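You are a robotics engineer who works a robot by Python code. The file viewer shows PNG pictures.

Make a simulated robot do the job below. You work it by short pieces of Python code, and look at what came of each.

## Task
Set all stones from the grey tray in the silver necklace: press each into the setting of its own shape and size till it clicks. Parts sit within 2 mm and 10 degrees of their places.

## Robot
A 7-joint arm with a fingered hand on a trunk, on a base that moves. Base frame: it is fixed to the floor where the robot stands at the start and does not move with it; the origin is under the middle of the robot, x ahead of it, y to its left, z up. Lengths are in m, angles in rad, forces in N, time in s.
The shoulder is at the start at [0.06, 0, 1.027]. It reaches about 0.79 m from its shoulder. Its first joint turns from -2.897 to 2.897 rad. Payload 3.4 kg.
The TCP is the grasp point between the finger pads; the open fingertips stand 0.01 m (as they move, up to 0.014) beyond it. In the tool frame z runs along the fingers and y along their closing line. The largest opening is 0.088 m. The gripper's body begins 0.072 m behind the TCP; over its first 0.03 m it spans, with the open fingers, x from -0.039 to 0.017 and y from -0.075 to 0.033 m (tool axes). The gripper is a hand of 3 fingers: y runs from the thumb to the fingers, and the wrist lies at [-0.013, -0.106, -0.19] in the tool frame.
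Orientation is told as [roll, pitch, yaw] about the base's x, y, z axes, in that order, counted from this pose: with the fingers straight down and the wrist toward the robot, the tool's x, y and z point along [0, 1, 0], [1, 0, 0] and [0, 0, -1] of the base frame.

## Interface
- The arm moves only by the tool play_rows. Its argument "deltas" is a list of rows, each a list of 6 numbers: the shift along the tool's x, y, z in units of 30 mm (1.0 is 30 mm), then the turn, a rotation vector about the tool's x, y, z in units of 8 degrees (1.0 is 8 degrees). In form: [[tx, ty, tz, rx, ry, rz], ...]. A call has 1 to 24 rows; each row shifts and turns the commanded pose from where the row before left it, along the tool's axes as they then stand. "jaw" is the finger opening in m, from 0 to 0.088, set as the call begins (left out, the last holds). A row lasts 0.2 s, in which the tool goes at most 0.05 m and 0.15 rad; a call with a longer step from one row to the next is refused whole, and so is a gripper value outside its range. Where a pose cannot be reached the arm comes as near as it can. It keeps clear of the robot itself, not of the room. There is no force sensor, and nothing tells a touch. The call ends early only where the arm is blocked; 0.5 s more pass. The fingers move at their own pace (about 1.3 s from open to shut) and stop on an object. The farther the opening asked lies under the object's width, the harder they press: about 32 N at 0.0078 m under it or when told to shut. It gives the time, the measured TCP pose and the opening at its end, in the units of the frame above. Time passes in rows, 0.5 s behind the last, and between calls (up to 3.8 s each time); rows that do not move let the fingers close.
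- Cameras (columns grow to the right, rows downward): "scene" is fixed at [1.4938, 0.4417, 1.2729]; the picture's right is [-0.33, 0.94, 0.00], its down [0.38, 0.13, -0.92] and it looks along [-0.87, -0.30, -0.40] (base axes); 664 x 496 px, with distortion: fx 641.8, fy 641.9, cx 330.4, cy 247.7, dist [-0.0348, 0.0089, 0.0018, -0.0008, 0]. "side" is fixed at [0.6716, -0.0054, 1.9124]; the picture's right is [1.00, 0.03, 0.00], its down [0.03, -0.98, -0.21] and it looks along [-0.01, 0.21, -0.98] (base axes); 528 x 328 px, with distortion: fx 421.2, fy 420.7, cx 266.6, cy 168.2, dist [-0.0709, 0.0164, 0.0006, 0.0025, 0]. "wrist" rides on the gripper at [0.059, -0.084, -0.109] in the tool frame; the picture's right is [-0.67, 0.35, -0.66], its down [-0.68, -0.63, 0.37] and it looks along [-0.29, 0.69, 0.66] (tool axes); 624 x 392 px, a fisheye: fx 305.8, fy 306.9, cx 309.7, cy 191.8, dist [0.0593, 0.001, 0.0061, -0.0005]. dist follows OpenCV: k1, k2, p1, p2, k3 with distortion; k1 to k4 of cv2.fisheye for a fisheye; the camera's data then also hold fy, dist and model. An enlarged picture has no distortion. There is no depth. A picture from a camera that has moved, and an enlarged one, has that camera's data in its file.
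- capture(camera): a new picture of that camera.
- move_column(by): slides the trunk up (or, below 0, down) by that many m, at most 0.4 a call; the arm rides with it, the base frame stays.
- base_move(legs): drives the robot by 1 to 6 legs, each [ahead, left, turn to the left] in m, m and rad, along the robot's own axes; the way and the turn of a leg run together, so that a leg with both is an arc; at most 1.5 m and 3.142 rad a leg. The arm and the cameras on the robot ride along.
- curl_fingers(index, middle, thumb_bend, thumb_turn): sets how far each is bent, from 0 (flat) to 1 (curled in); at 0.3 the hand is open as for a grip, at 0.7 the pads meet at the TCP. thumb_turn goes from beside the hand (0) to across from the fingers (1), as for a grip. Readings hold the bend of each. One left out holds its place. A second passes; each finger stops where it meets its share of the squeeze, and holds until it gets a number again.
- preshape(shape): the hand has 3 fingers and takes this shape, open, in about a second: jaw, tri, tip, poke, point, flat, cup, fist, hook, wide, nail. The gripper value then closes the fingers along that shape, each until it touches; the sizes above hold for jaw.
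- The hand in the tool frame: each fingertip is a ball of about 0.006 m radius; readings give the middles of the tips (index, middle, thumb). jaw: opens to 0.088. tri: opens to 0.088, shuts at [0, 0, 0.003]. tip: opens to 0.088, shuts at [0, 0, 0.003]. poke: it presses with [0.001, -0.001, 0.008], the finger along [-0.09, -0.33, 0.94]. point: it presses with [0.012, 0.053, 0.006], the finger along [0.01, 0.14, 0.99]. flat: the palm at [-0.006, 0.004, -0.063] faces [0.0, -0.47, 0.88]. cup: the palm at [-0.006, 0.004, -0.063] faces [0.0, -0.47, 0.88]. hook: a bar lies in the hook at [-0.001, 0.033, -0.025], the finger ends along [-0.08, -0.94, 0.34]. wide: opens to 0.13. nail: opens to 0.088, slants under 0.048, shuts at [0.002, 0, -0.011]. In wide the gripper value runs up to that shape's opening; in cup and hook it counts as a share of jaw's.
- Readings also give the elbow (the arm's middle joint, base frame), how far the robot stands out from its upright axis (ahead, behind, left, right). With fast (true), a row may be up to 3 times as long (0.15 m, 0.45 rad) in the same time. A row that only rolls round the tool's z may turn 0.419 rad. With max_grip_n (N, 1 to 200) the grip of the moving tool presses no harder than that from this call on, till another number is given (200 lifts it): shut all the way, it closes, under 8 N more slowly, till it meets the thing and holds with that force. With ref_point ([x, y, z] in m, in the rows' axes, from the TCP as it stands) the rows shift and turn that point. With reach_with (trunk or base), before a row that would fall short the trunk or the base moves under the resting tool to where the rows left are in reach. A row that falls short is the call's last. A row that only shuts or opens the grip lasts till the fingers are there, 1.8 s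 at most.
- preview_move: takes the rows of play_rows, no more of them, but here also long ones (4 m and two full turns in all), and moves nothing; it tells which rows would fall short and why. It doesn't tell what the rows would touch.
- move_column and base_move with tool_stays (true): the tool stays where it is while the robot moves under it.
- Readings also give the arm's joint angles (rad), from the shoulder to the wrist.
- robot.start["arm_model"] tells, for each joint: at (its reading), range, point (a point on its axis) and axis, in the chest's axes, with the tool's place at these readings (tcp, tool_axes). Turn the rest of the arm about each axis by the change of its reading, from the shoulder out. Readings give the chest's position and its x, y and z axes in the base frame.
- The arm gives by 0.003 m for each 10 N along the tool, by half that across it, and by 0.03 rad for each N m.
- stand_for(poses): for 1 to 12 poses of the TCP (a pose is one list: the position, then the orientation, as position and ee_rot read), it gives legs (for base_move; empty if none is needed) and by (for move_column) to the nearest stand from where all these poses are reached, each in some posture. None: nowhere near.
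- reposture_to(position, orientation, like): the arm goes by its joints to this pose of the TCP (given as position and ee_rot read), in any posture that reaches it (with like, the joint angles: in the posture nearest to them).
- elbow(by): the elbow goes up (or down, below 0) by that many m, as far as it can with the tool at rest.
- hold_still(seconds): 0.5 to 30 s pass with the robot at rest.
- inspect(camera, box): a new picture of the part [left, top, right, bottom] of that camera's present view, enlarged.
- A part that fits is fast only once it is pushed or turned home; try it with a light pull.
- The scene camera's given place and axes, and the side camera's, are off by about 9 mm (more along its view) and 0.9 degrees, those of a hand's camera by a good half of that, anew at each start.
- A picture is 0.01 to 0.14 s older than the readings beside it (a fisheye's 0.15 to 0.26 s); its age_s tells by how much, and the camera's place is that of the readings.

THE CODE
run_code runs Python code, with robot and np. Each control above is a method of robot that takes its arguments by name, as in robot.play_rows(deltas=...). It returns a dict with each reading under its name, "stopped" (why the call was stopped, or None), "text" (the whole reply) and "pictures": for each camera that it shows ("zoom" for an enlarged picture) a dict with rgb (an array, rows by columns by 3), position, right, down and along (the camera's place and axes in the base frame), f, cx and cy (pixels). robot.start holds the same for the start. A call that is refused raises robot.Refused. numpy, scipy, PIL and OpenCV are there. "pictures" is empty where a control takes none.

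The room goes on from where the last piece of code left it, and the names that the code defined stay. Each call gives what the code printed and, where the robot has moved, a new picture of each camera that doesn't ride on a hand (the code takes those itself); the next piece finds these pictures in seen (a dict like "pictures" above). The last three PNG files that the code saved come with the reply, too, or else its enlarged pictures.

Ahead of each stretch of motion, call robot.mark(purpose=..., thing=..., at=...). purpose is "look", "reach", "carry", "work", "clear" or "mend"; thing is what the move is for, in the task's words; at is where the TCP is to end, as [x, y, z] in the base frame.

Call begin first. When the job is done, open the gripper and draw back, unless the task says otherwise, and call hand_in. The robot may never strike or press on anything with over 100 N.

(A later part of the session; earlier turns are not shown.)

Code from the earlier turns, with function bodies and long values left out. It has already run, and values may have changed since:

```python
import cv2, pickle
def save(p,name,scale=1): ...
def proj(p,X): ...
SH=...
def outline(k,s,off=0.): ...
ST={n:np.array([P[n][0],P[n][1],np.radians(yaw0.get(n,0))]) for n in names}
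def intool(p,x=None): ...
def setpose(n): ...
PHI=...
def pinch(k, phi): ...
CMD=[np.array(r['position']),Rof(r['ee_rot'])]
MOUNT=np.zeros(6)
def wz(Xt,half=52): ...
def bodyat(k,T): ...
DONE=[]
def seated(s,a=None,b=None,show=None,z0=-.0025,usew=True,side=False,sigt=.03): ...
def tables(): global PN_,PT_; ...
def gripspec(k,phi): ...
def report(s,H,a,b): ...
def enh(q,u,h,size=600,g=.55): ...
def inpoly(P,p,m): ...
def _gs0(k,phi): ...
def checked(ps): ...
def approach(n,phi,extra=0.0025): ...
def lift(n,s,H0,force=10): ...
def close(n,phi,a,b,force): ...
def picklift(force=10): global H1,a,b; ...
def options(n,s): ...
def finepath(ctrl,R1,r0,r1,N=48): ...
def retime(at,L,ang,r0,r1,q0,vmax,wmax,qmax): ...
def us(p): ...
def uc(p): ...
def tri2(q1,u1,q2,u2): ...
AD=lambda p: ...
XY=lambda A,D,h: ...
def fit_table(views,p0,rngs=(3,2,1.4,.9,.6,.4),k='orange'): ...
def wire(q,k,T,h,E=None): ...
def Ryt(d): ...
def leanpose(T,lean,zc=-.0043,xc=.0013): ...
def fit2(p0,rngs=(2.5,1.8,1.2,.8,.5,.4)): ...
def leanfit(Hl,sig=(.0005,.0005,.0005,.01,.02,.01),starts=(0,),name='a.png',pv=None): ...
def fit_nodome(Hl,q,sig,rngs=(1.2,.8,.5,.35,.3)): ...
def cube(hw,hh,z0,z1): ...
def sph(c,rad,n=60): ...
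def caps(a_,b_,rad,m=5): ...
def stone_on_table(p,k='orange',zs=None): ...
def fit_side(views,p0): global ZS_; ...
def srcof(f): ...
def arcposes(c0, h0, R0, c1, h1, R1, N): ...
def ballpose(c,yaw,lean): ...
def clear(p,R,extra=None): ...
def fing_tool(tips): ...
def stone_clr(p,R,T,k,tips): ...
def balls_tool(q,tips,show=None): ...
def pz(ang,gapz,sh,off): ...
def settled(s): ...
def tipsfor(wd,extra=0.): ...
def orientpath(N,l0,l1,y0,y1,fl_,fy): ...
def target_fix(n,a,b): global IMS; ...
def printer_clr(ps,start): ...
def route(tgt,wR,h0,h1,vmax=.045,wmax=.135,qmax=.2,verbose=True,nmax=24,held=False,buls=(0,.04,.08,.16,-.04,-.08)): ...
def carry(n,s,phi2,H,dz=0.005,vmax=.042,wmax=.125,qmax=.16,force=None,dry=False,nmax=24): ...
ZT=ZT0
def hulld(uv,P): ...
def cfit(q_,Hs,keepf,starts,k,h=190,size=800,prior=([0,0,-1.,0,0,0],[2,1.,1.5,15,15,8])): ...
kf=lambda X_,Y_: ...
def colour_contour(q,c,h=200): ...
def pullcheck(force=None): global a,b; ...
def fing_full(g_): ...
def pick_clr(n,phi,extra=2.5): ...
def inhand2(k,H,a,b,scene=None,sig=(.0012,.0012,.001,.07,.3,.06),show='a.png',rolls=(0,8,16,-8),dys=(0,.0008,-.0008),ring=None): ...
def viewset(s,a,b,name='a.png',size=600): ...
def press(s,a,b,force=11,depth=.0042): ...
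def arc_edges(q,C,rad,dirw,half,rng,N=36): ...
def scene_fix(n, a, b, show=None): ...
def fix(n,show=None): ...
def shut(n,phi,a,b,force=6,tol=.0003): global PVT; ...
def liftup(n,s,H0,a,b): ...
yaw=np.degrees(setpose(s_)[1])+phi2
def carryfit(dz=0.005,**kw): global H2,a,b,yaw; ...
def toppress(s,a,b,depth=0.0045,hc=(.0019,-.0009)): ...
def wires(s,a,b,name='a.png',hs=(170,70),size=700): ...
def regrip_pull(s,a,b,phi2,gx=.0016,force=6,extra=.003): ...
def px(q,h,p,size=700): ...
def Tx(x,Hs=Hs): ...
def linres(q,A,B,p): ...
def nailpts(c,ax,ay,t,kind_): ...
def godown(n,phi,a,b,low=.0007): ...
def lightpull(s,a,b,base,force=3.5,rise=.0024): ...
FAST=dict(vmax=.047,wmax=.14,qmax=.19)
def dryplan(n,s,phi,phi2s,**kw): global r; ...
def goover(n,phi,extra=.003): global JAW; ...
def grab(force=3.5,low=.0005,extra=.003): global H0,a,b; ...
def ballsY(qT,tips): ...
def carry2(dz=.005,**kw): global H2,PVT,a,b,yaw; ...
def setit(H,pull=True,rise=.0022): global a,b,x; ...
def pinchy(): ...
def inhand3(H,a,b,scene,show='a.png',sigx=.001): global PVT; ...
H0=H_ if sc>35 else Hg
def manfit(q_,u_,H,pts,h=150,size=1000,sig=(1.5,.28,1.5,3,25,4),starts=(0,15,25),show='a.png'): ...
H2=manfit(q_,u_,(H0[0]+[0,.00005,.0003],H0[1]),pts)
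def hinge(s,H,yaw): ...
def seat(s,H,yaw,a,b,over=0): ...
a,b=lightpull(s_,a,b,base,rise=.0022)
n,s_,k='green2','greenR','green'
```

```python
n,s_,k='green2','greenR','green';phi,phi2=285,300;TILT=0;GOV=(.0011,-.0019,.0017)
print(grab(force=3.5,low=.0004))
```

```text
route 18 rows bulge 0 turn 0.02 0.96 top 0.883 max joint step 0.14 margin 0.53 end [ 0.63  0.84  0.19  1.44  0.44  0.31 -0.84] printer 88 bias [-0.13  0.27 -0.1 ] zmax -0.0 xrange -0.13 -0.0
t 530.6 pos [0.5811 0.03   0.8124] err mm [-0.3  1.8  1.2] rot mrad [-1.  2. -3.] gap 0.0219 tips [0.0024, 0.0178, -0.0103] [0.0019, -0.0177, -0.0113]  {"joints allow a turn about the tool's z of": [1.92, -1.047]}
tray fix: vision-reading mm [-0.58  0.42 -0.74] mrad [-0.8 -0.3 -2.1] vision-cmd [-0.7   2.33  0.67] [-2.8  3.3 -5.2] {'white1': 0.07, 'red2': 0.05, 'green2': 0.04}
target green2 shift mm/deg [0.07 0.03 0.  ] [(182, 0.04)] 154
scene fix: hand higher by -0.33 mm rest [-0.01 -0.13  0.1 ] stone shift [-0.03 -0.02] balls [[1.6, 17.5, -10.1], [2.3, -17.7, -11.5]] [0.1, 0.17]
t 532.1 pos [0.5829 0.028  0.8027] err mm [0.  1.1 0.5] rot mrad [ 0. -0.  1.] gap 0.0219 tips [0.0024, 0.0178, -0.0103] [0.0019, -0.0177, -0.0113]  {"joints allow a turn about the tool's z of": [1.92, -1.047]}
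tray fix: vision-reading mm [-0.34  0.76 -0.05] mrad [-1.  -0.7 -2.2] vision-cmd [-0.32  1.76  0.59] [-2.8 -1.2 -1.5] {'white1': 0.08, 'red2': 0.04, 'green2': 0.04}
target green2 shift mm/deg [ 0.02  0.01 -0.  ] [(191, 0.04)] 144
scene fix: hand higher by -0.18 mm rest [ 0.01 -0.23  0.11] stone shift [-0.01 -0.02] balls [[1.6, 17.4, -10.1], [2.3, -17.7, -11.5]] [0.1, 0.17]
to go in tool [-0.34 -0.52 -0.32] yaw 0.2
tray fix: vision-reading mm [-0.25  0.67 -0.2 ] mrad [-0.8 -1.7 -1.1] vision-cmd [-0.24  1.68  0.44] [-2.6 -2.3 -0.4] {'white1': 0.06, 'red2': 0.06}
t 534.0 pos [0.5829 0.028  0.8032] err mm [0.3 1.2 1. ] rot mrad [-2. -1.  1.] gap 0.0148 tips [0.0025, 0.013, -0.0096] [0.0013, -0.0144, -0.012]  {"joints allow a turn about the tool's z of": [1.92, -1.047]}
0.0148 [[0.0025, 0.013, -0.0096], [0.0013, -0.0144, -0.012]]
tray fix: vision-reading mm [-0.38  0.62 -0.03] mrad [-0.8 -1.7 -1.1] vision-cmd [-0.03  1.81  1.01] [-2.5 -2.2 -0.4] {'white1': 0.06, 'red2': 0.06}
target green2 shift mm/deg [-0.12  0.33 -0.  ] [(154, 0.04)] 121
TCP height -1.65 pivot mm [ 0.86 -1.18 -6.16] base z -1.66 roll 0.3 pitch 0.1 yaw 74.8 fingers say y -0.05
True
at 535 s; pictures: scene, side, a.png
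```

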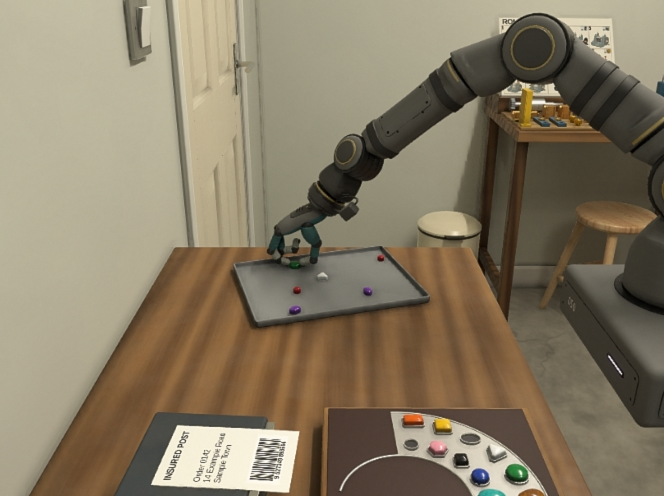

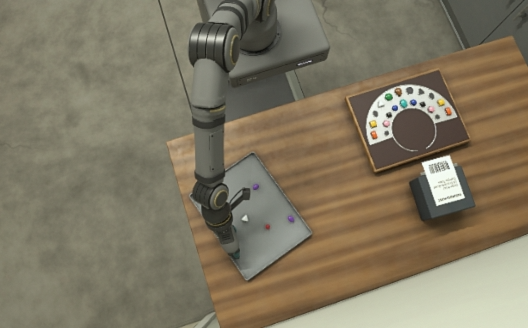

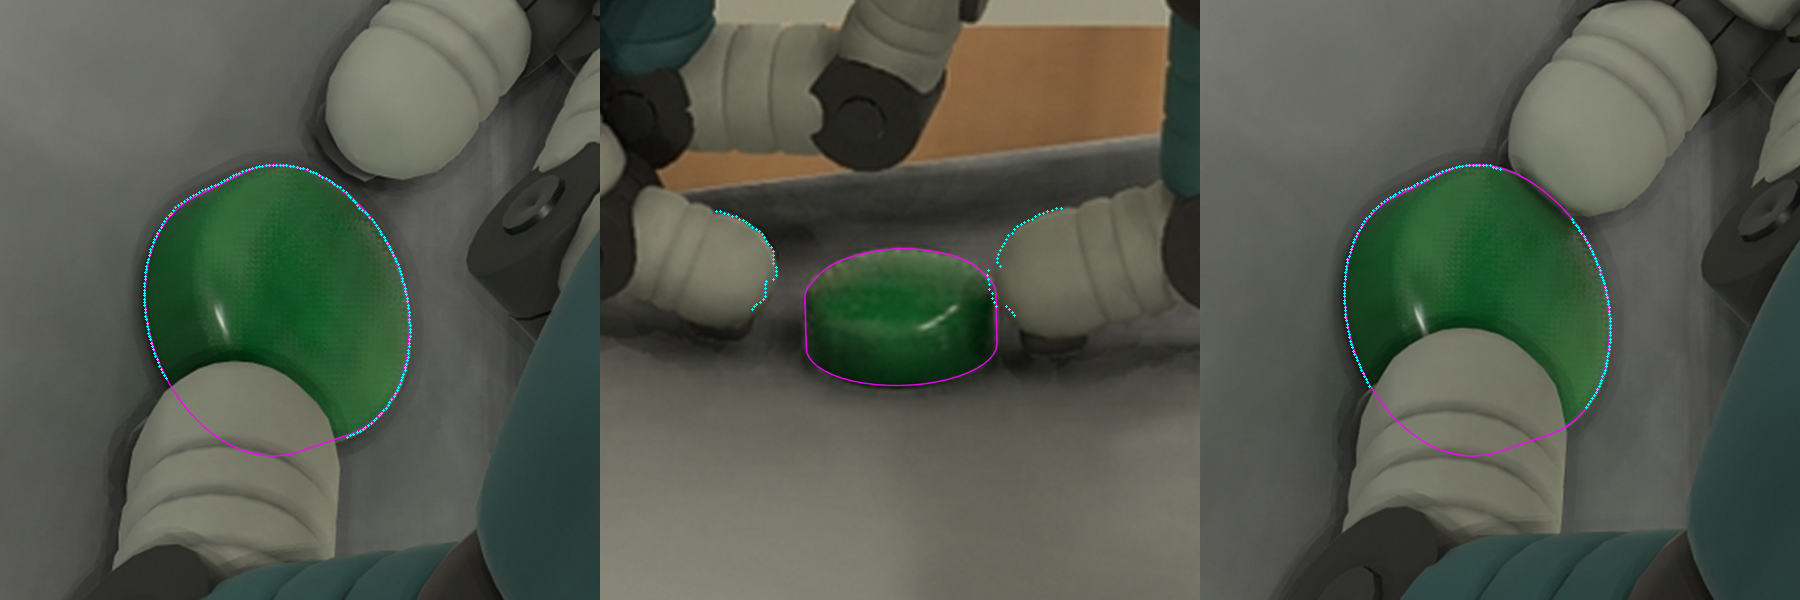

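```python
print(carry2())
```

```text
route 19 rows bulge 0.08 turn 0.25 0.97 top 0.871 max joint step 0.19 margin 0.36 end [-1.6   0.55 -0.7   2.04  0.29  0.09  0.27] printer 91 bias [0.11 0.27 0.02] zmax 0.04 xrange -0.0 0.12
t 539.2 pos [1.0485 0.453  0.833 ] err mm [0.3 1.3 0.5] rot mrad [ 1.  6. -6.] gap 0.0145 tips [0.0015, 0.012, -0.0109] [0.0016, -0.0146, -0.0114]  {"joints allow a turn about the tool's z of": [0.175, -0.175]}
neck fix: vision-reading mm [-1.46  0.26 -0.27] mrad [ 0.8 -0.3  2.6] vision-cmd [-1.07  1.11  0.54] [ 1.7  5.5 -3.8] sd [0.07 0.09 0.1 ] {'greenR': (35, 0.08), 'triR': (136, 0.06), 'ovalR': (129, 0.03), 'blueR': (7, 0.04), 'greenL': (44, 0.02), 'blueL': (9, 0.08), 'hexR': (9, 0.13)}
gap 0.0145 joints [-1.602, 0.553, -0.703, 2.046, 0.267, 0.093, 0.3]
thumb ball [  2.  -14.9 -11.6] pinch centre y -0.93 readings say -1.0
   pivot mm [ 1.71 -1.02 -5.16] base z -0.69 roll 6.8 pitch 0.4 yaw 74.7 [(159, 0.02)] 129
stone vs greenR (tool x,y; height) mm [0.69 0.04 4.33] yaw 0
(array([ 0.0007,  0.    , -0.0043]), 0)
at 540 s; pictures: scene, side, a.png
```

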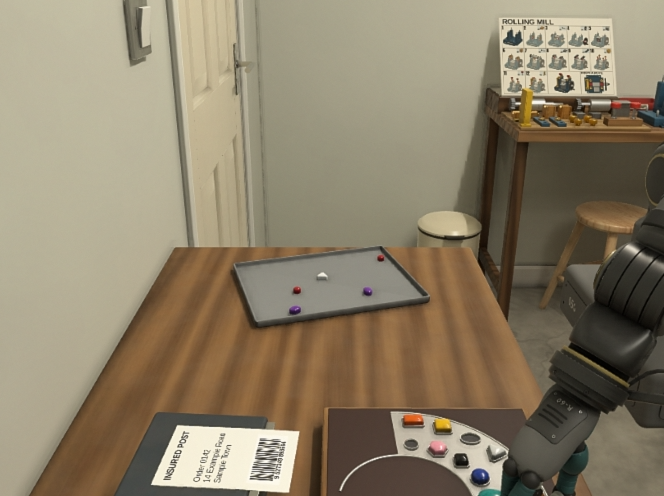

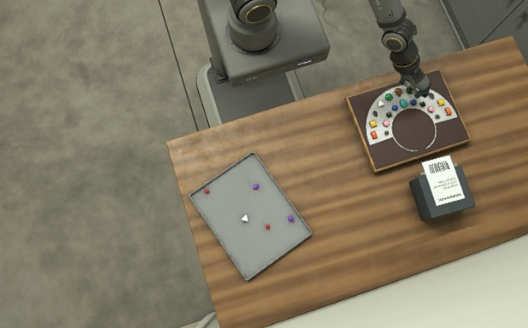

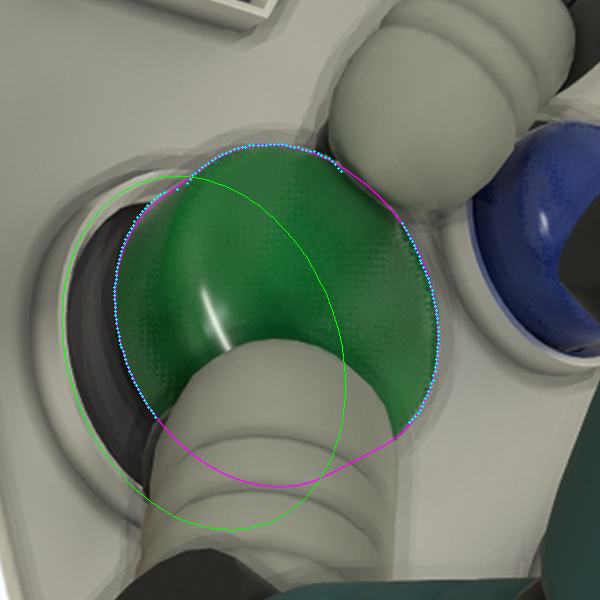

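```python
print(setit(H2))
```

```text
t 541.3 pos [1.0481 0.4526 0.8277] err mm [0.4 1.4 1.6] rot mrad [-4.  4. -2.] gap 0.0147 tips [0.002, 0.0113, -0.0113] [0.0019, -0.0154, -0.0122]  {"joints allow a turn about the tool's z of": [0.349, -0.175]}
neck fix: vision-reading mm [-2.01 -0.46 -0.66] mrad [ 0.2 -0.2  1.6] vision-cmd [-1.63  0.99  0.88] [-3.6  3.3 -0.6] sd [0.07 0.11 0.1 ] {'greenR': (26, 0.15), 'triR': (137, 0.06), 'ovalR': (126, 0.03), 'greenL': (44, 0.03), 'blueL': (6, 0.01), 'hexR': (9, 0.13)}
TCP over rim -2.4 err in tool [-0.45 -0.36 -0.34] 0.0148 [[0.002, 0.0113, -0.0113], [0.0019, -0.0154, -0.0122]]
seated greenR mm [-0.22  0.01 -1.55] rot deg [ 0.   0.1 -0. ] [(64, 0.02)]
t 542.7 pos [1.0475 0.452  0.8253] err mm [-0.2  0.8  3.2] rot mrad [-1.  2. -1.] gap 0.0152 tips [0.002, 0.0113, -0.0113] [0.0019, -0.0154, -0.0122]  {"joints allow a turn about the tool's z of": [0.349, -3.665]}
neck fix: vision-reading mm [-1.18  0.02  0.44] mrad [ 0.1 -1.1  1.2] vision-cmd [-1.41  0.78  3.68] [-2.8  0.4  1. ] sd [0.07 0.11 0.1 ] {'greenR': (25, 0.14), 'triR': (137, 0.06), 'ovalR': (127, 0.03), 'greenL': (48, 0.02), 'blueL': (7, 0.05), 'hexR': (8, 0.11)}
TCP over rim -3.6 0.0152 [[0.002, 0.0113, -0.0113], [0.0019, -0.0154, -0.0122]]
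seated greenR mm [ 0.04  0.01 -2.16] rot deg [ 0.2  0.3 -0. ] [(63, 0.02)]
t 544.4 pos [1.0478 0.4525 0.8266] err mm [ 0.1  1.3 -0.8] rot mrad [-3.  4. -4.] gap 0.0136 tips [0.0022, 0.0122, -0.0101] [0.0017, -0.0152, -0.0113]  {"joints allow a turn about the tool's z of": [0.349, -0.175]}
neck fix: vision-reading mm [-1.12 -0.41  0.59] mrad [ 0.2 -0.6  3.7] vision-cmd [-1.15  0.75 -0.11] [-2.9  3.7 -0.5] sd [0.07 0.1  0.1 ] {'greenR': (21, 0.17), 'triR': (137, 0.06), 'ovalR': (128, 0.03), 'greenL': (44, 0.02), 'blueL': (10, 0.04), 'hexR': (7, 0.12)}
hand rose 1.54 TCP over rim -2.05 gap 0.0136 [[0.0022, 0.0122, -0.0101], [0.0017, -0.0152, -0.0113]]
seated greenR mm [ 0.1   0.01 -2.15] rot deg [ 0.3  0.5 -0. ] [(78, 0.02)]
True
at 545 s; pictures: scene, side, a.png
```

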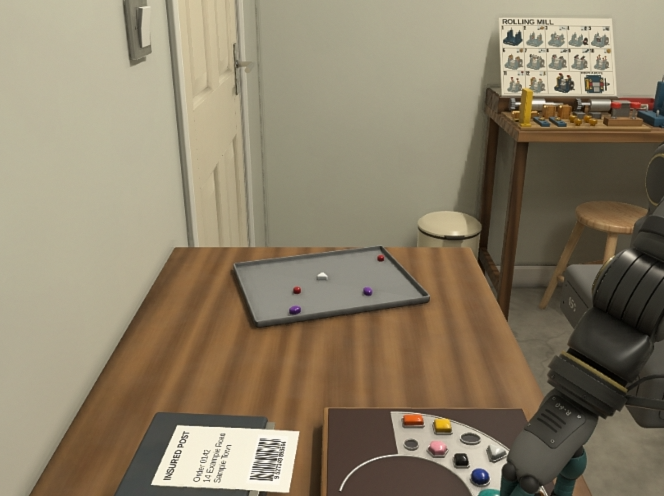

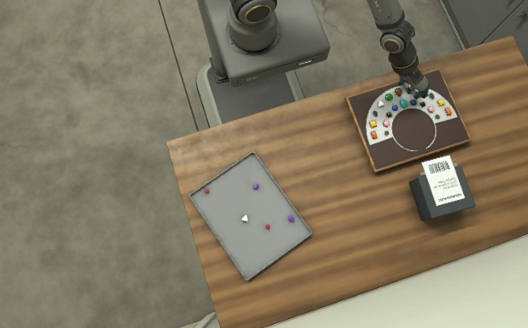

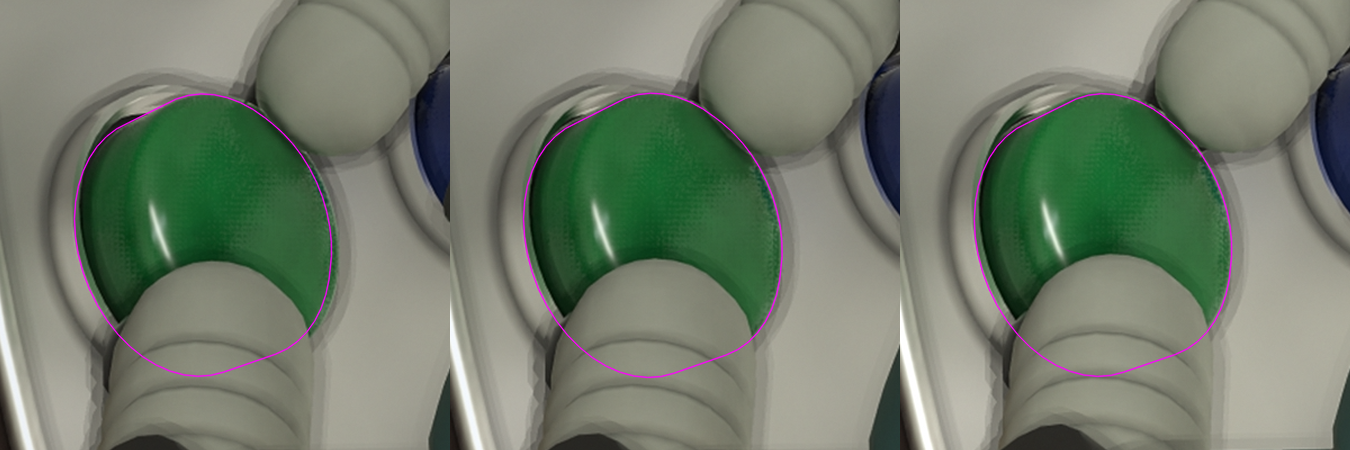

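```python
DONE.append(s_);tables()
options('white1','triR')
print(SH['white'],ST['white1'],setpose('triR'))
for ph in PHI['white']: print(ph,pinch('white',ph),pick_clr('white1',ph,3))
o=outline('white',SH['white']);print(np.round(o[::max(1,len(o)//24)]*1000,1))
```

```text
white1 120 -93.5 0.476 48.3 {}
white1 180 -33.5 0.403 56.44 {}
white1 240 26.5 0.454 70.24 {}
white1 300 86.5 0.56 45.36 {}
triR 120 -60.0 0.529 {'blueR': 3.8}
triR 180 0.0 0.422 {}
triR 240 60.0 0.388 {'greenR': -0.5}
[np.float64(5.876254212388988), np.float64(9.244454395203165)] [0.6104 0.09   1.3378] (array([1.0787, 0.4519, 0.8293]), np.float64(1.9233966577498571))
0 (array([0.0017, 0.    ]), np.float64(0.015120708607592157)) {'rim': 51.7, 'floor': 2.0}
60 (array([-0.0008, -0.0015]), np.float64(0.015120708607592155)) {'rim': 71.9, 'floor': 2.0}
120 (array([-0.0008,  0.0015]), np.float64(0.01512070860759215)) {'rim': 48.0, 'floor': 2.0}
180 (array([ 0.0017, -0.    ]), np.float64(0.015120708607592157)) {'rim': 56.8, 'floor': 2.0}
240 (array([-0.0008, -0.0015]), np.float64(0.015120708607592157)) {'rim': 70.8, 'floor': 2.0}
300 (array([-0.0008,  0.0015]), np.float64(0.015120708607592154)) {'rim': 45.0, 'floor': 2.0}
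[[ 9.2 -1.4]
 [ 9.2  1.4]
 [-3.4  8.7]
 [-5.9  7.3]
 [-5.9 -7.3]
 [-3.4 -8.7]]
at 545 s; pictures: none, as the robot has not moved
```

```python
GOV=(.0009,-.0019,.0017)
dryplan('white1','triR',180,(180,));print()
dryplan('white1','triR',240,(240,120));print()
print(FAST)
```

```text
approach route 17 rows bulge 0.08 turn 0.02 0.96 top 0.883 max joint step 0.19 margin 0.33 end [-0.02  0.65 -0.41  1.84  0.48  0.08 -0.12] printer 99 bias [ 0.1   0.29 -0.1 ] zmax -0.0 xrange -0.01 0.1
  carry 180 route 18 rows bulge 0.04 turn 0.02 0.7 top 0.87 max joint step 0.18 margin 0.34 end [-1.93  1.02 -1.11  1.74  0.53  0.56  0.81] printer 93 bias [ 0.12  0.28 -0.09] zmax 0.0 xrange -0.0 0.12

approach route 20 rows bulge 0.16 turn 0.02 0.7 top 0.883 max joint step 0.19 margin 0.44 end [ 0.8   0.8   0.35  1.56  0.61  0.56 -1.54] printer 78 bias [-0.01  0.2   0.12] zmax 0.15 xrange -0.01 0.01
  carry 240 route 17 rows bulge 0.04 turn 0.25 0.97 top 0.87 max joint step 0.19 margin 0.39 end [-0.67  0.54  0.2   1.89  0.42  0.09 -0.64] printer 97 bias [-0.11  0.32 -0.09] zmax -0.0 xrange -0.11 -0.0
  carry 120 route 24 rows bulge 0.16 turn 0.02 0.96 top 0.87 max joint step 0.19 margin 0.49 end [-1.66  1.39 -1.27  1.06  0.62  1.51  1.77] printer 82 bias [0.18 0.06 0.31] zmax 0.37 xrange -0.02 0.18

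{'vmax': 0.047, 'wmax': 0.14, 'qmax': 0.19}
at 545 s; pictures: none, as the robot has not moved
```

```python
n,s_,k='white1','triR','white';phi,phi2=180,180;TILT=0;GOV=(.0010,-.0019,.0017)
print(grab(force=3.5,low=.0005))
```

```text
route 17 rows bulge 0.08 turn 0.02 0.96 top 0.883 max joint step 0.19 margin 0.33 end [-0.02  0.65 -0.41  1.84  0.48  0.08 -0.12] printer 99 bias [ 0.1   0.29 -0.1 ] zmax -0.0 xrange -0.01 0.1
t 548.8 pos [0.6085 0.0911 0.8116] err mm [-0.6  0.3  0.4] rot mrad [-1.  2. -1.] gap 0.0181 tips [0.0021, 0.0146, -0.0095] [0.0022, -0.0159, -0.0102]  {"joints allow a turn about the tool's z of": [1.92, -2.269]}
tray fix: vision-reading mm [-0.15  0.72  0.35] mrad [ 0.  1. -1.] vision-cmd [-0.66  0.96  0.96] [-0.5  3.2 -2.2] {'red2': 0.08, 'purple2': 0.06, 'white1': 0.02}
target white1 shift mm/deg [ 0.08 -0.05  0.01] [(156, 0.04)] 123
scene fix: hand higher by -0.53 mm rest [ 0.01  0.02 -0.02] stone shift [-0.01 -0.18] balls [[2.1, 15.6, -10.2], [2.1, -15.5, -11.6]] [0.12, 0.1]
t 551.0 pos [0.6107 0.0927 0.802 ] err mm [-0.1  1.9  0. ] rot mrad [-2.  7. -2.] gap 0.0181 tips [0.0021, 0.0146, -0.0095] [0.0022, -0.0159, -0.0102]  {"joints allow a turn about the tool's z of": [1.92, -2.269]}
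tray fix: vision-reading mm [-0.19 -0.31 -0.  ] mrad [-0.3  1.1 -1.6] vision-cmd [-0.29  1.6   0.14] [-0.4  6.3 -4.2] {'red2': 0.08, 'purple2': 0.06, 'white1': 0.03}
target white1 shift mm/deg [ 0.05 -0.11 -2.34] [(141, 0.06)] 84
scene fix: hand higher by -0.29 mm rest [ 0.02 -0.11  0.05] stone shift [-0.04 -0.14] balls [[2.1, 15.6, -10.2], [2.1, -15.4, -11.6]] [0.06, 0.2]
to go in tool [-0.28  0.89 -1.08] yaw 2.2
tray fix: vision-reading mm [-0.15 -0.5  -0.12] mrad [-0.1  0.9 -0.5] vision-cmd [-0.25  1.4   0.02] [-0.1  6.1 -3.1] {'red2': 0.04, 'purple2': 0.06}
t 552.8 pos [0.6109 0.092  0.8027] err mm [ 0.3  2.1 -0.3] rot mrad [-0.  5. -3.] gap 0.0108 tips [0.0034, 0.0097, -0.009] [0.0021, -0.0127, -0.012]  {"joints allow a turn about the tool's z of": [1.92, -2.269]}
0.0106 [[0.0034, 0.0097, -0.009], [0.0021, -0.0127, -0.012]]
tray fix: vision-reading mm [-0.78 -0.77  0.71] mrad [-0.1  0.6 -0.6] vision-cmd [-0.37  1.3   0.37] [-0.1  5.8 -3.3] {'red2': 0.05, 'purple2': 0.06}
target white1 shift mm/deg [ 0.98  0.45 -0.86] [(102, 0.05)] 66
TCP height -1.55 pivot mm [ 1.6   0.53 -6.05] base z -1.55 roll -0.2 pitch 0.0 yaw 176.9 fingers say y -0.85
True
at 553 s; pictures: scene, side, a.png
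```

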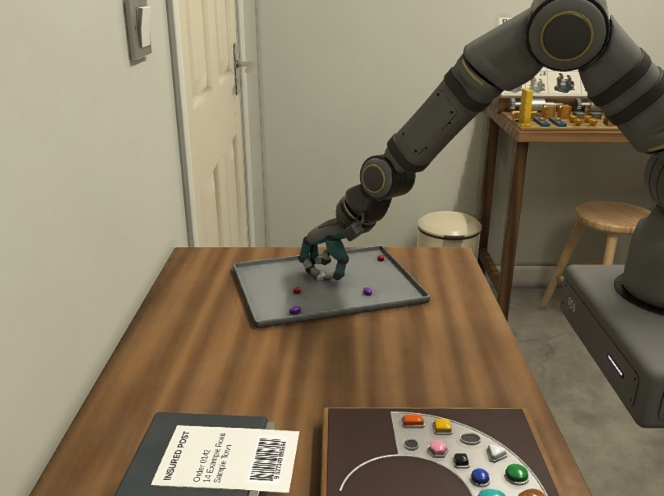

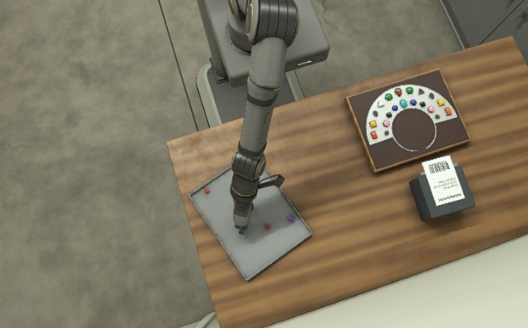

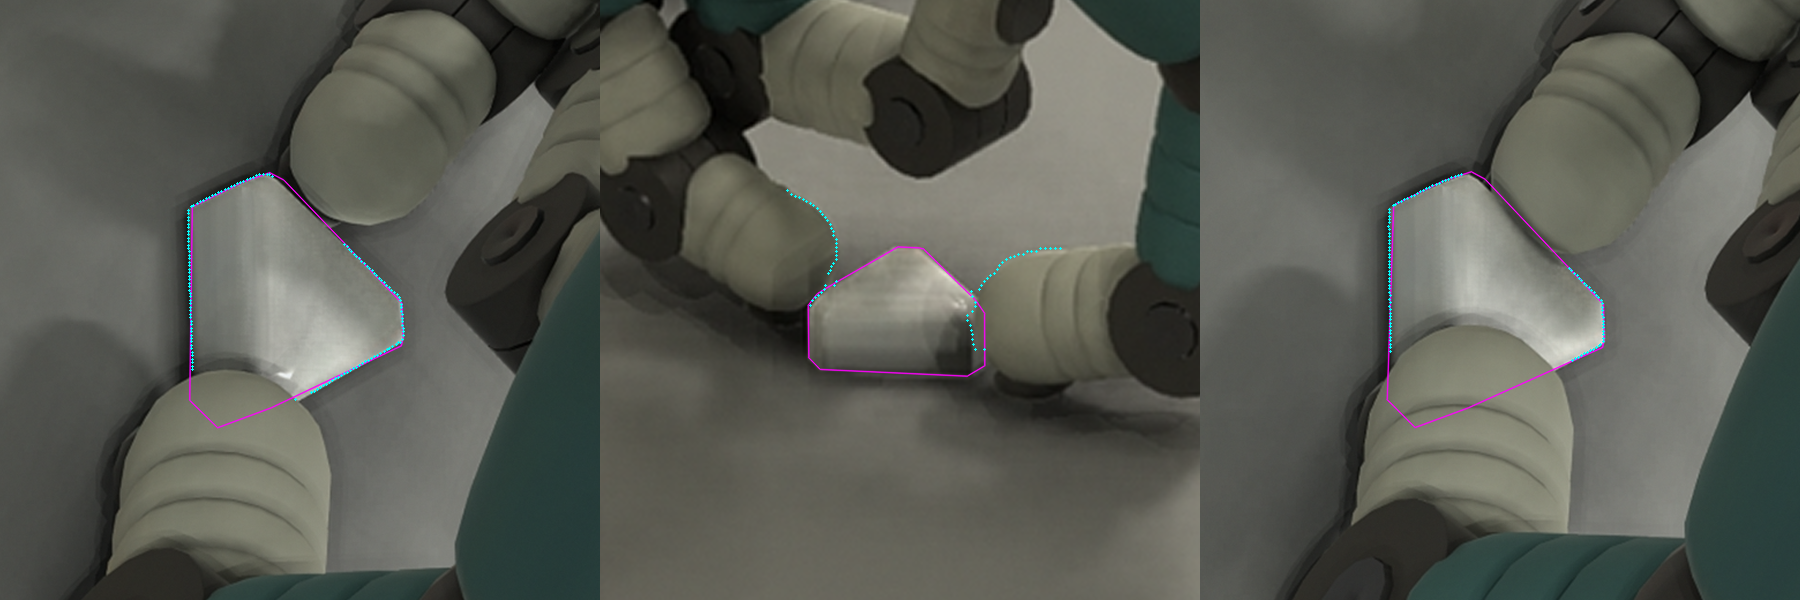

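```python
print('corner in tool',np.round((H0[0]+H0[1]@[.0092,0,.002])*1000,2),'flat mid',np.round((H0[0]+H0[1]@[-.0059,0,.002])*1000,2))
Xs=np.r_[ST[n][:2],ZT+.004]
qw=intool(wz(H0[0]+[0,0,-.004]),MOUNT);uw=proj(qw,bodyat(k,H0).mean(0))[0]
im=enh(qw,uw,170,800,.8);im2=im.copy();Vv=bodyat(k,H0);N_=len(Vv)//4
for j in range(4): cv2.polylines(im2,[((proj(qw,Vv[j*N_:(j+1)*N_])-uw+170)*800/2/170).astype(np.int32)],True,(0,255,0) if j else (0,0,255),1)
save(np.hstack([im,im2]),'a.png')
```

```text
corner in tool [ 2.1  -8.65 -3.56] flat mid [ 1.29  6.42 -3.55]
at 553 s; pictures: a.png
```

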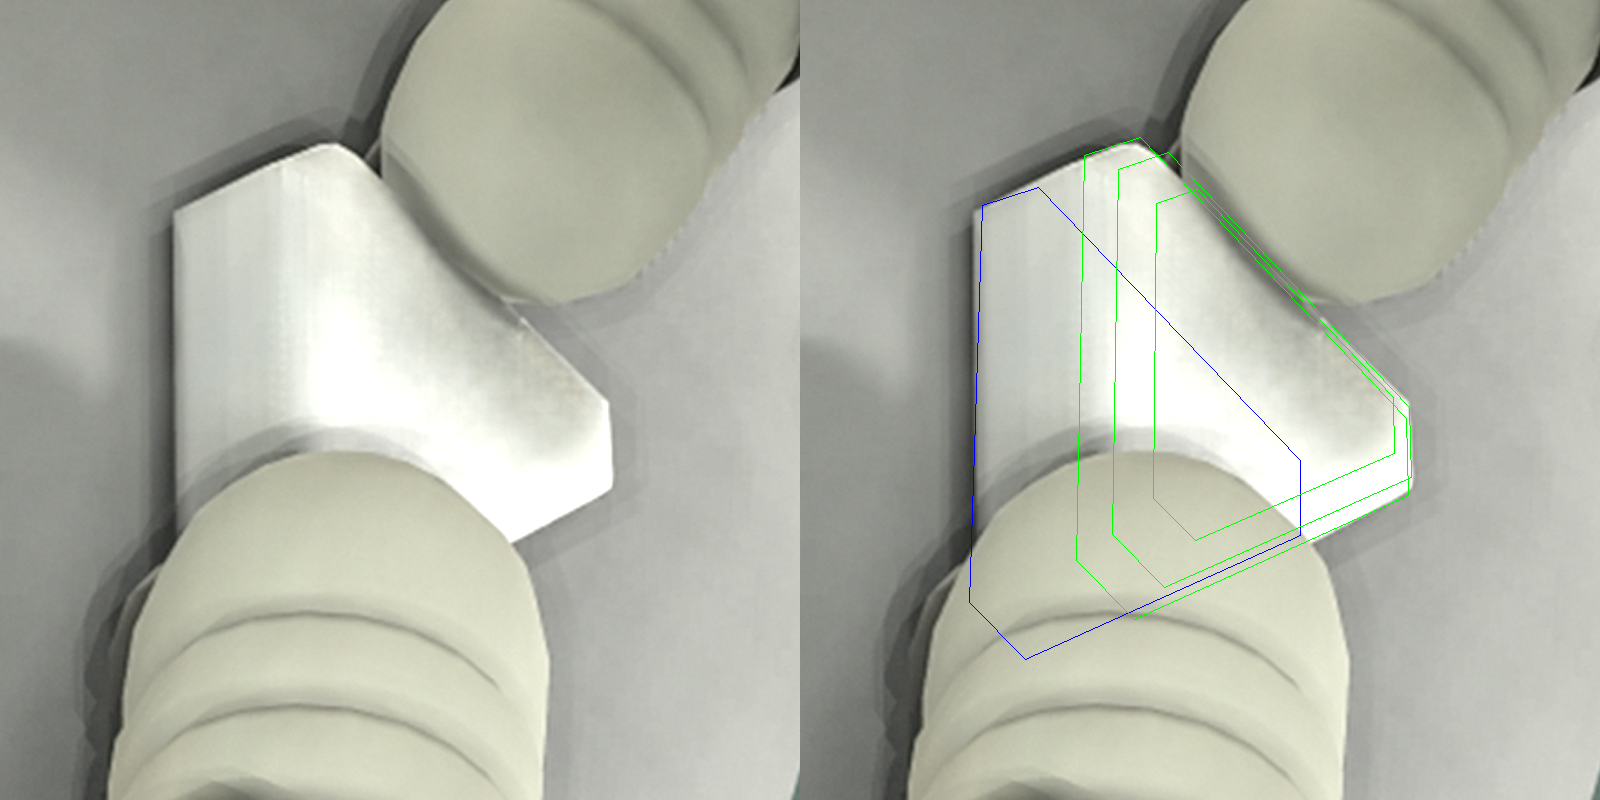

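```python
pts=[(175,212),(176,300),(177,400),(178,520),(215,192),(250,176),(290,157),(326,143),(345,147),(378,180),(530,326),(570,365),(608,403),(611,445),(612,487),(560,517),(517,541)]
Hm=manfit(qw,uw,H0,pts,170,800,sig=(1.5,1.5,.3,1.,1.,6),starts=(0,))
print('corner',np.round((Hm[0]+Hm[1]@[.0092,0,.002])*1000,2),'flat mid',np.round((Hm[0]+Hm[1]@[-.0059,0,.002])*1000,2))
print(pinchy())
Hm2=manfit(qw,uw,H0,pts,170,800,sig=(1.5,1.5,.6,5.,10.,6),starts=(0,),show='b.png')
```

```text
pivot mm [ 1.59  0.32 -6.16] base z -1.66 roll 0.0 pitch 0.3 yaw 179.0 [-0.08 -0.22 -0.11  0.26  0.2  -2.07] res mm [ 0.07 -0.02 -0.06 -0.09  0.07  0.03  0.05  0.05  0.04 -0.17 -0.04 -0.02 -0.02 -0.01  0.06  0.03  0.08] sd [0.12 0.22 0.25 0.81 0.68 0.76]
corner [ 1.75 -8.89 -3.7 ] flat mid [ 1.48  6.21 -3.63]
thumb ball [  2.3 -12.9 -11.6] pinch centre y -1.12 readings say -1.2
-0.0011198513677145947
pivot mm [ 1.67  0.2  -6.33] base z -1.83 roll 0.1 pitch 1.1 yaw 178.9 [ 0.01 -0.35 -0.31  1.05  0.25 -1.94] res mm [ 0.09 -0.05 -0.06 -0.06  0.07  0.01  0.02  0.04  0.04 -0.17 -0.03 -0.01 -0.01 -0.01  0.05  0.02  0.08] sd [0.18 0.34 0.41 1.39 0.97 1.  ]
at 553 s; pictures: a.png, b.png
```

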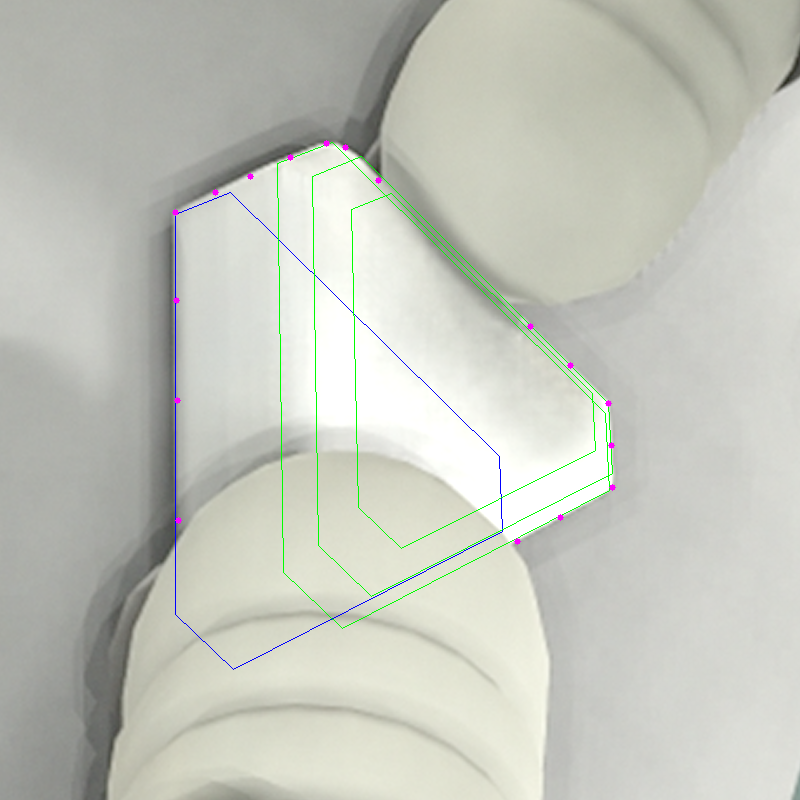

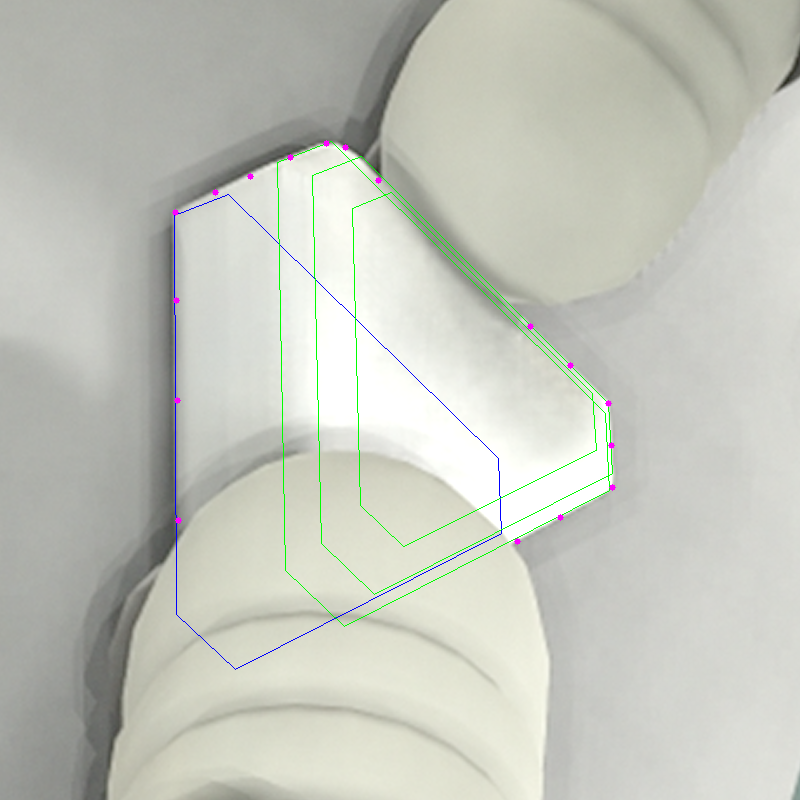

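```python
H0=Hm
print(carry2())
qw=intool(wz(H2[0]+[0,0,-.004]),MOUNT);uw=proj(qw,bodyat(k,H2).mean(0))[0]
save(enh(qw,uw,170,1000,.7),'b.png')
```

```text
route 18 rows bulge 0 turn 0.02 0.7 top 0.871 max joint step 0.19 margin 0.28 end [-1.94  1.04 -1.14  1.75  0.59  0.56  0.74] printer 102 bias [ 0.12  0.3  -0.13] zmax -0.0 xrange -0.0 0.12
t 558.0 pos [1.0771 0.4508 0.8315] err mm [-0.7  0.1 -1. ] rot mrad [ 4.  6. -0.] gap 0.0103 tips [0.0034, 0.0097, -0.009] [0.0021, -0.0127, -0.012]  {"joints allow a turn about the tool's z of": [1.571, -3.142]}
neck fix: vision-reading mm [-1.04 -0.02  0.75] mrad [0.2 0.6 2.3] vision-cmd [-1.65  0.11 -0.13] [4.4 6.5 1.9] sd [0.04 0.14 0.13] {'triR': (39, 0.01), 'ovalR': (129, 0.03), 'redR': (91, 0.04), 'hexR': (34, 0.04), 'drop': (46, 0.08), 'sqR': (34, 0.04)}
gap 0.0103 joints [-1.934, 1.038, -1.14, 1.754, 0.604, 0.557, 0.728]
thumb ball [  2.2 -12.3 -11.7] pinch centre y -0.55 readings say -1.2
   pivot mm [ 2.19  1.08 -5.1 ] base z -0.70 roll 12.0 pitch 0.8 yaw 175.3 [(87, 0.02)] 75
stone vs triR (tool x,y; height) mm [-0.54  1.21  3.66] yaw -3.5
(array([-0.0005,  0.0012, -0.0037]), np.float64(-3.5404585318617663))
at 558 s; pictures: scene, side, a.png, b.png
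```

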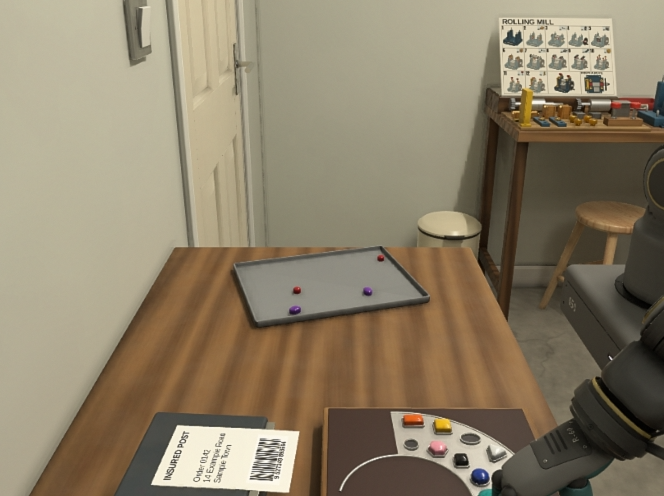

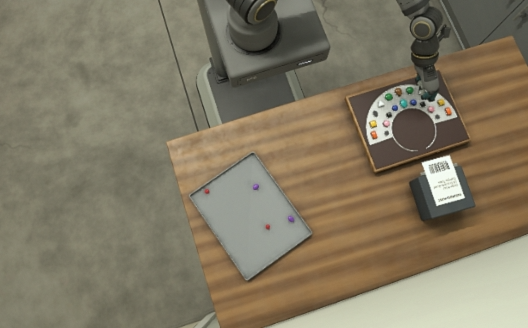

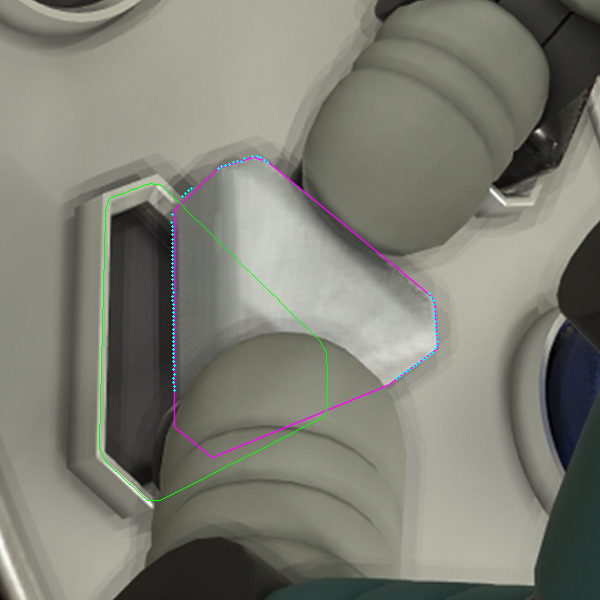

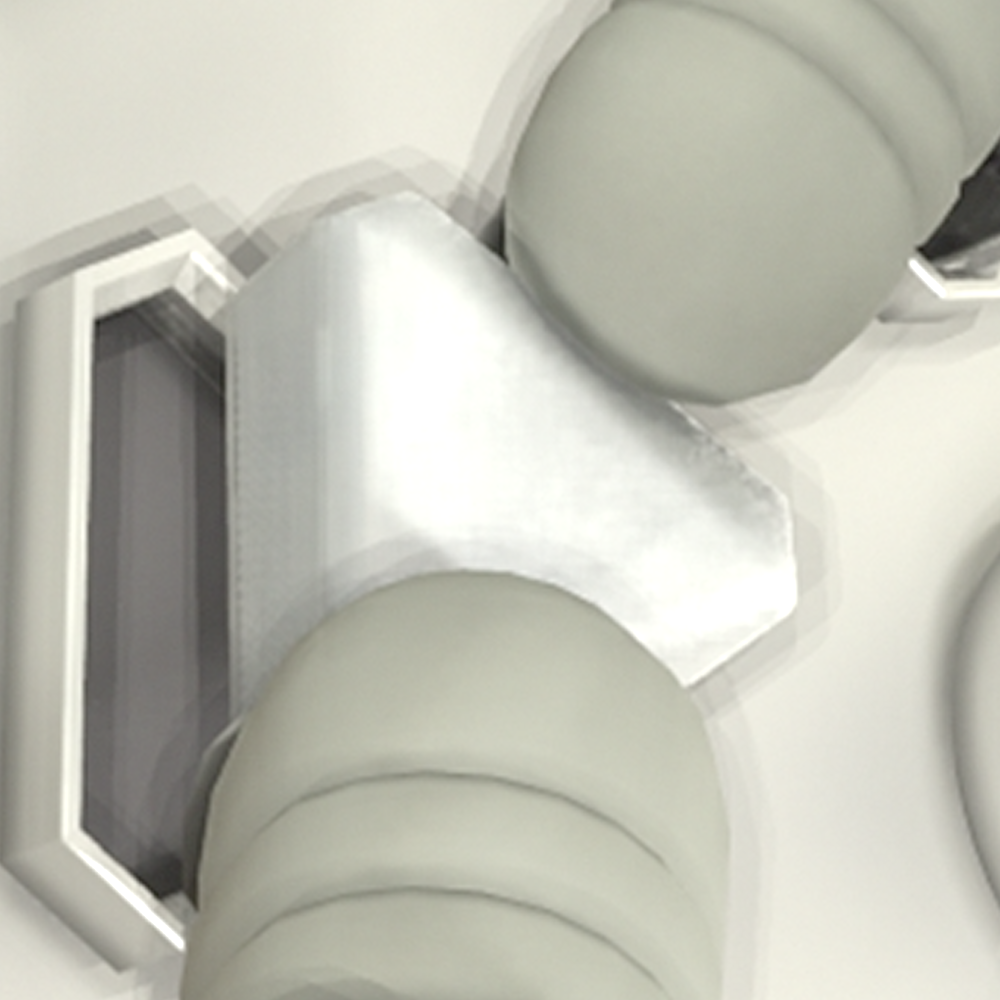

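```python
pts=[(222,330),(224,420),(226,500),(229,600),(232,710),(270,262),(318,218),(360,203),(403,190),(420,198),(460,228),(498,257),(692,414),(740,455),(785,497),(792,550),(797,602),(745,645),(695,683)]
Hm=manfit(qw,uw,H2,pts,170,1000,sig=(1.5,.3,1.5,3,25,6),starts=(0,8,-8))
print(report(s_,Hm,a,b))
Hb=(H2[0]-[0,.0004,0],H2[1]);Hm2=manfit(qw,uw,Hb,pts,170,1000,sig=(1.5,.3,1.5,3,25,6),starts=(0,8,-8),show='b.png');print(report(s_,Hm2,a,b))
```

```text
pivot mm [ 2.4   0.85 -5.5 ] base z -1.11 roll 12.3 pitch 3.4 yaw 174.6 [ 0.24 -0.23 -0.47  2.51  0.27  0.72] res mm [ 0.07  0.06  0.04  0.01 -0.02  0.03 -0.05 -0.04  0.09  0.   -0.03  0.02  0.05  0.01  0.    0.01  0.03  0.06  0.02] sd [0.13 0.24 0.29 1.29 0.85 0.84]
stone vs triR (tool x,y; height) mm [-0.42  0.91  4.1 ] yaw -3.7
(array([-0.0004,  0.0009, -0.0041]), np.float64(-3.710790310766342))
pivot mm [ 2.52  0.58 -5.79] base z -1.39 roll 11.9 pitch 3.1 yaw 175.0 [ 0.34 -0.09 -0.74  2.34 -0.12  0.33] res mm [ 0.04  0.04  0.03  0.   -0.02  0.02 -0.04 -0.03  0.08 -0.   -0.03  0.01  0.05  0.01 -0.01 -0.01 -0.    0.05  0.02] sd [0.13 0.26 0.3  1.27 0.88 0.81]
stone vs triR (tool x,y; height) mm [-0.36  0.65  4.41] yaw -3.4
(array([-0.0004,  0.0006, -0.0044]), np.float64(-3.378004720686974))
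at 558 s; pictures: a.png, b.png
```

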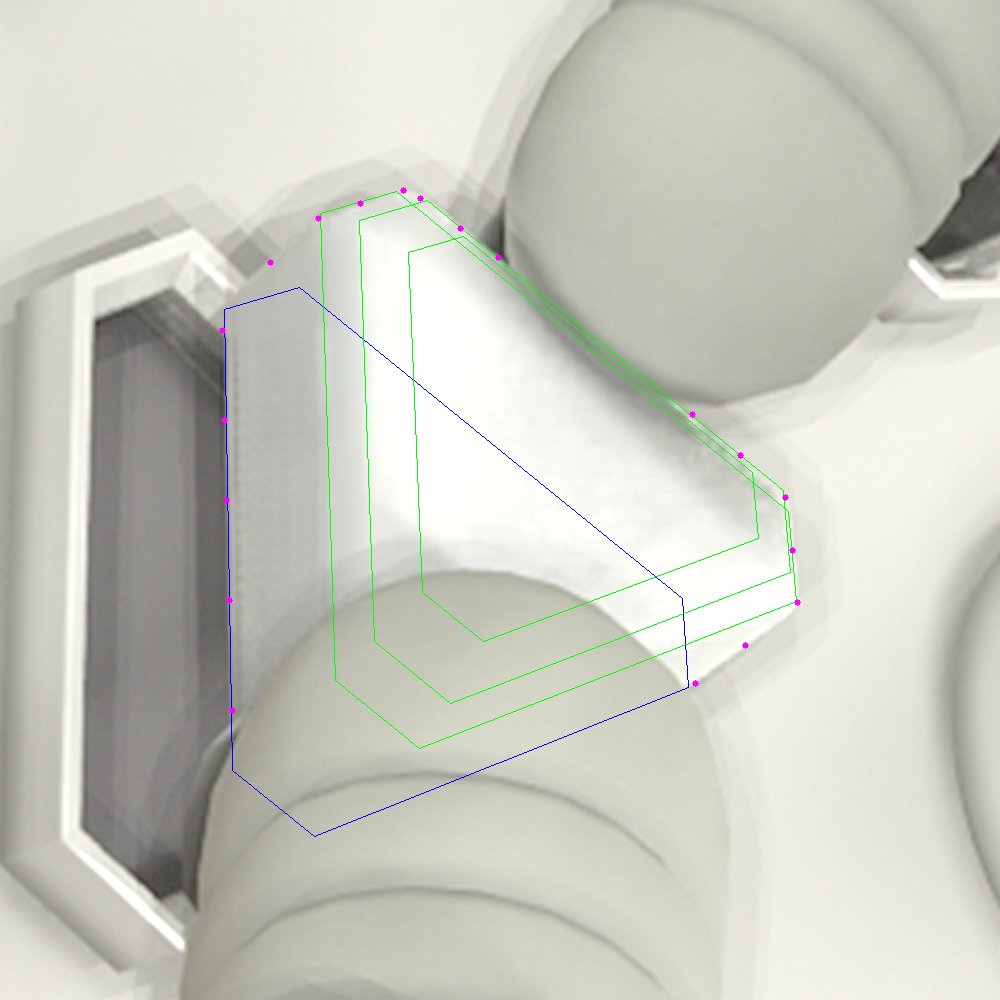

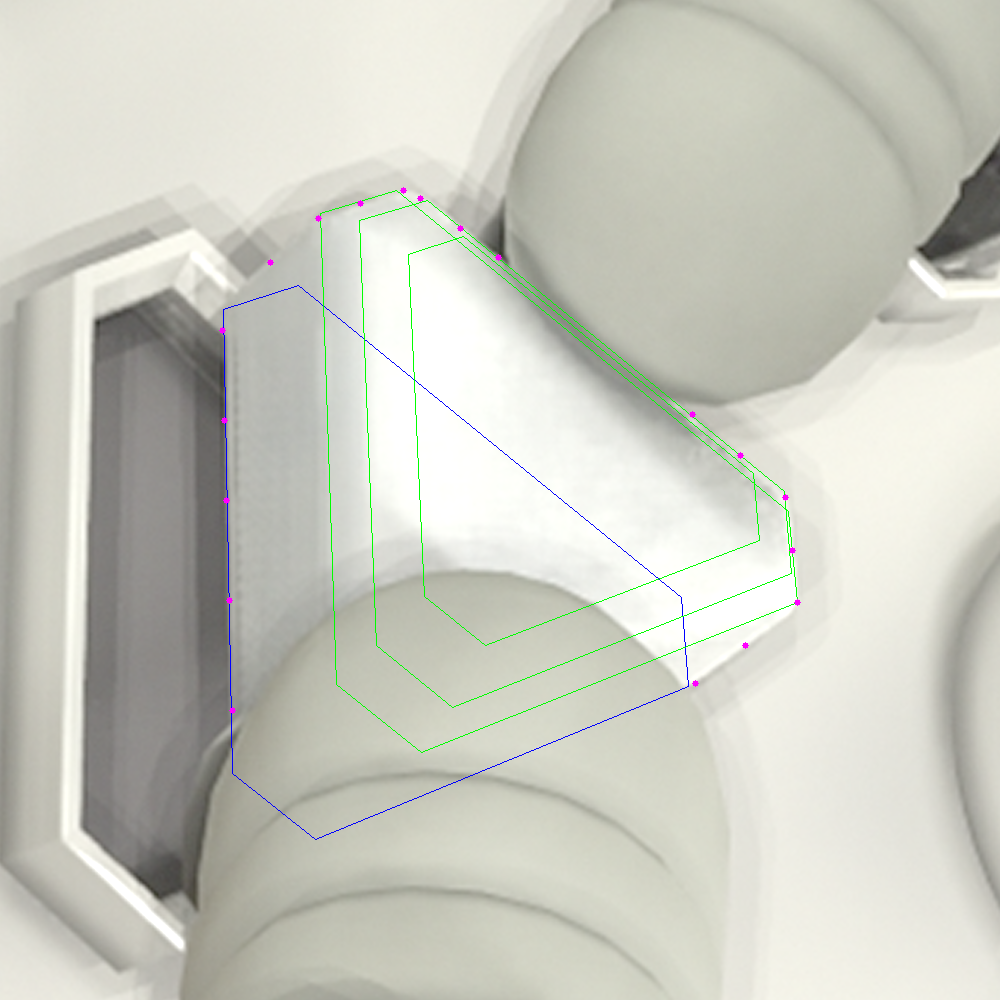

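```python
H2=Hm;base=(a-CMD[0])[2]
a,b=seat(s_,H2,yaw,a,b);x=seated(s_,a,b,z0=-.0015);wires(s_,a,b)
```

```text
t 560.1 pos [1.0789 0.4523 0.8257] err mm [ 1.   0.8 -0.6] rot mrad [ 2.  1. -5.] gap 0.0091 tips [0.0034, 0.0097, -0.009] [0.0023, -0.0125, -0.0107]  {"joints allow a turn about the tool's z of": [1.745, -3.142]}
neck fix: vision-reading mm [-2.54 -0.87 -0.41] mrad [-1.1  2.3  3.6] vision-cmd [-1.3  -0.1   0.62] [ 0.9  3.8 -1.6] sd [0.04 0.16 0.12] {'triR': (27, 0.06), 'ovalR': (129, 0.02), 'redR': (91, 0.04), 'hexR': (14, 0.06), 'sqR': (37, 0.04), 'drop': (48, 0.04)}
TCP over rim -2.45 err in tool [ 0.23  0.33 -0.75] 0.0094 [[0.0034, 0.0097, -0.009], [0.0023, -0.0125, -0.0107]]
seated triR mm [ 0.14 -0.06 -1.79] rot deg [ 0.4  0.2 -0.2] [(35, 0.04)]
at 561 s; pictures: scene, side, a.png
```

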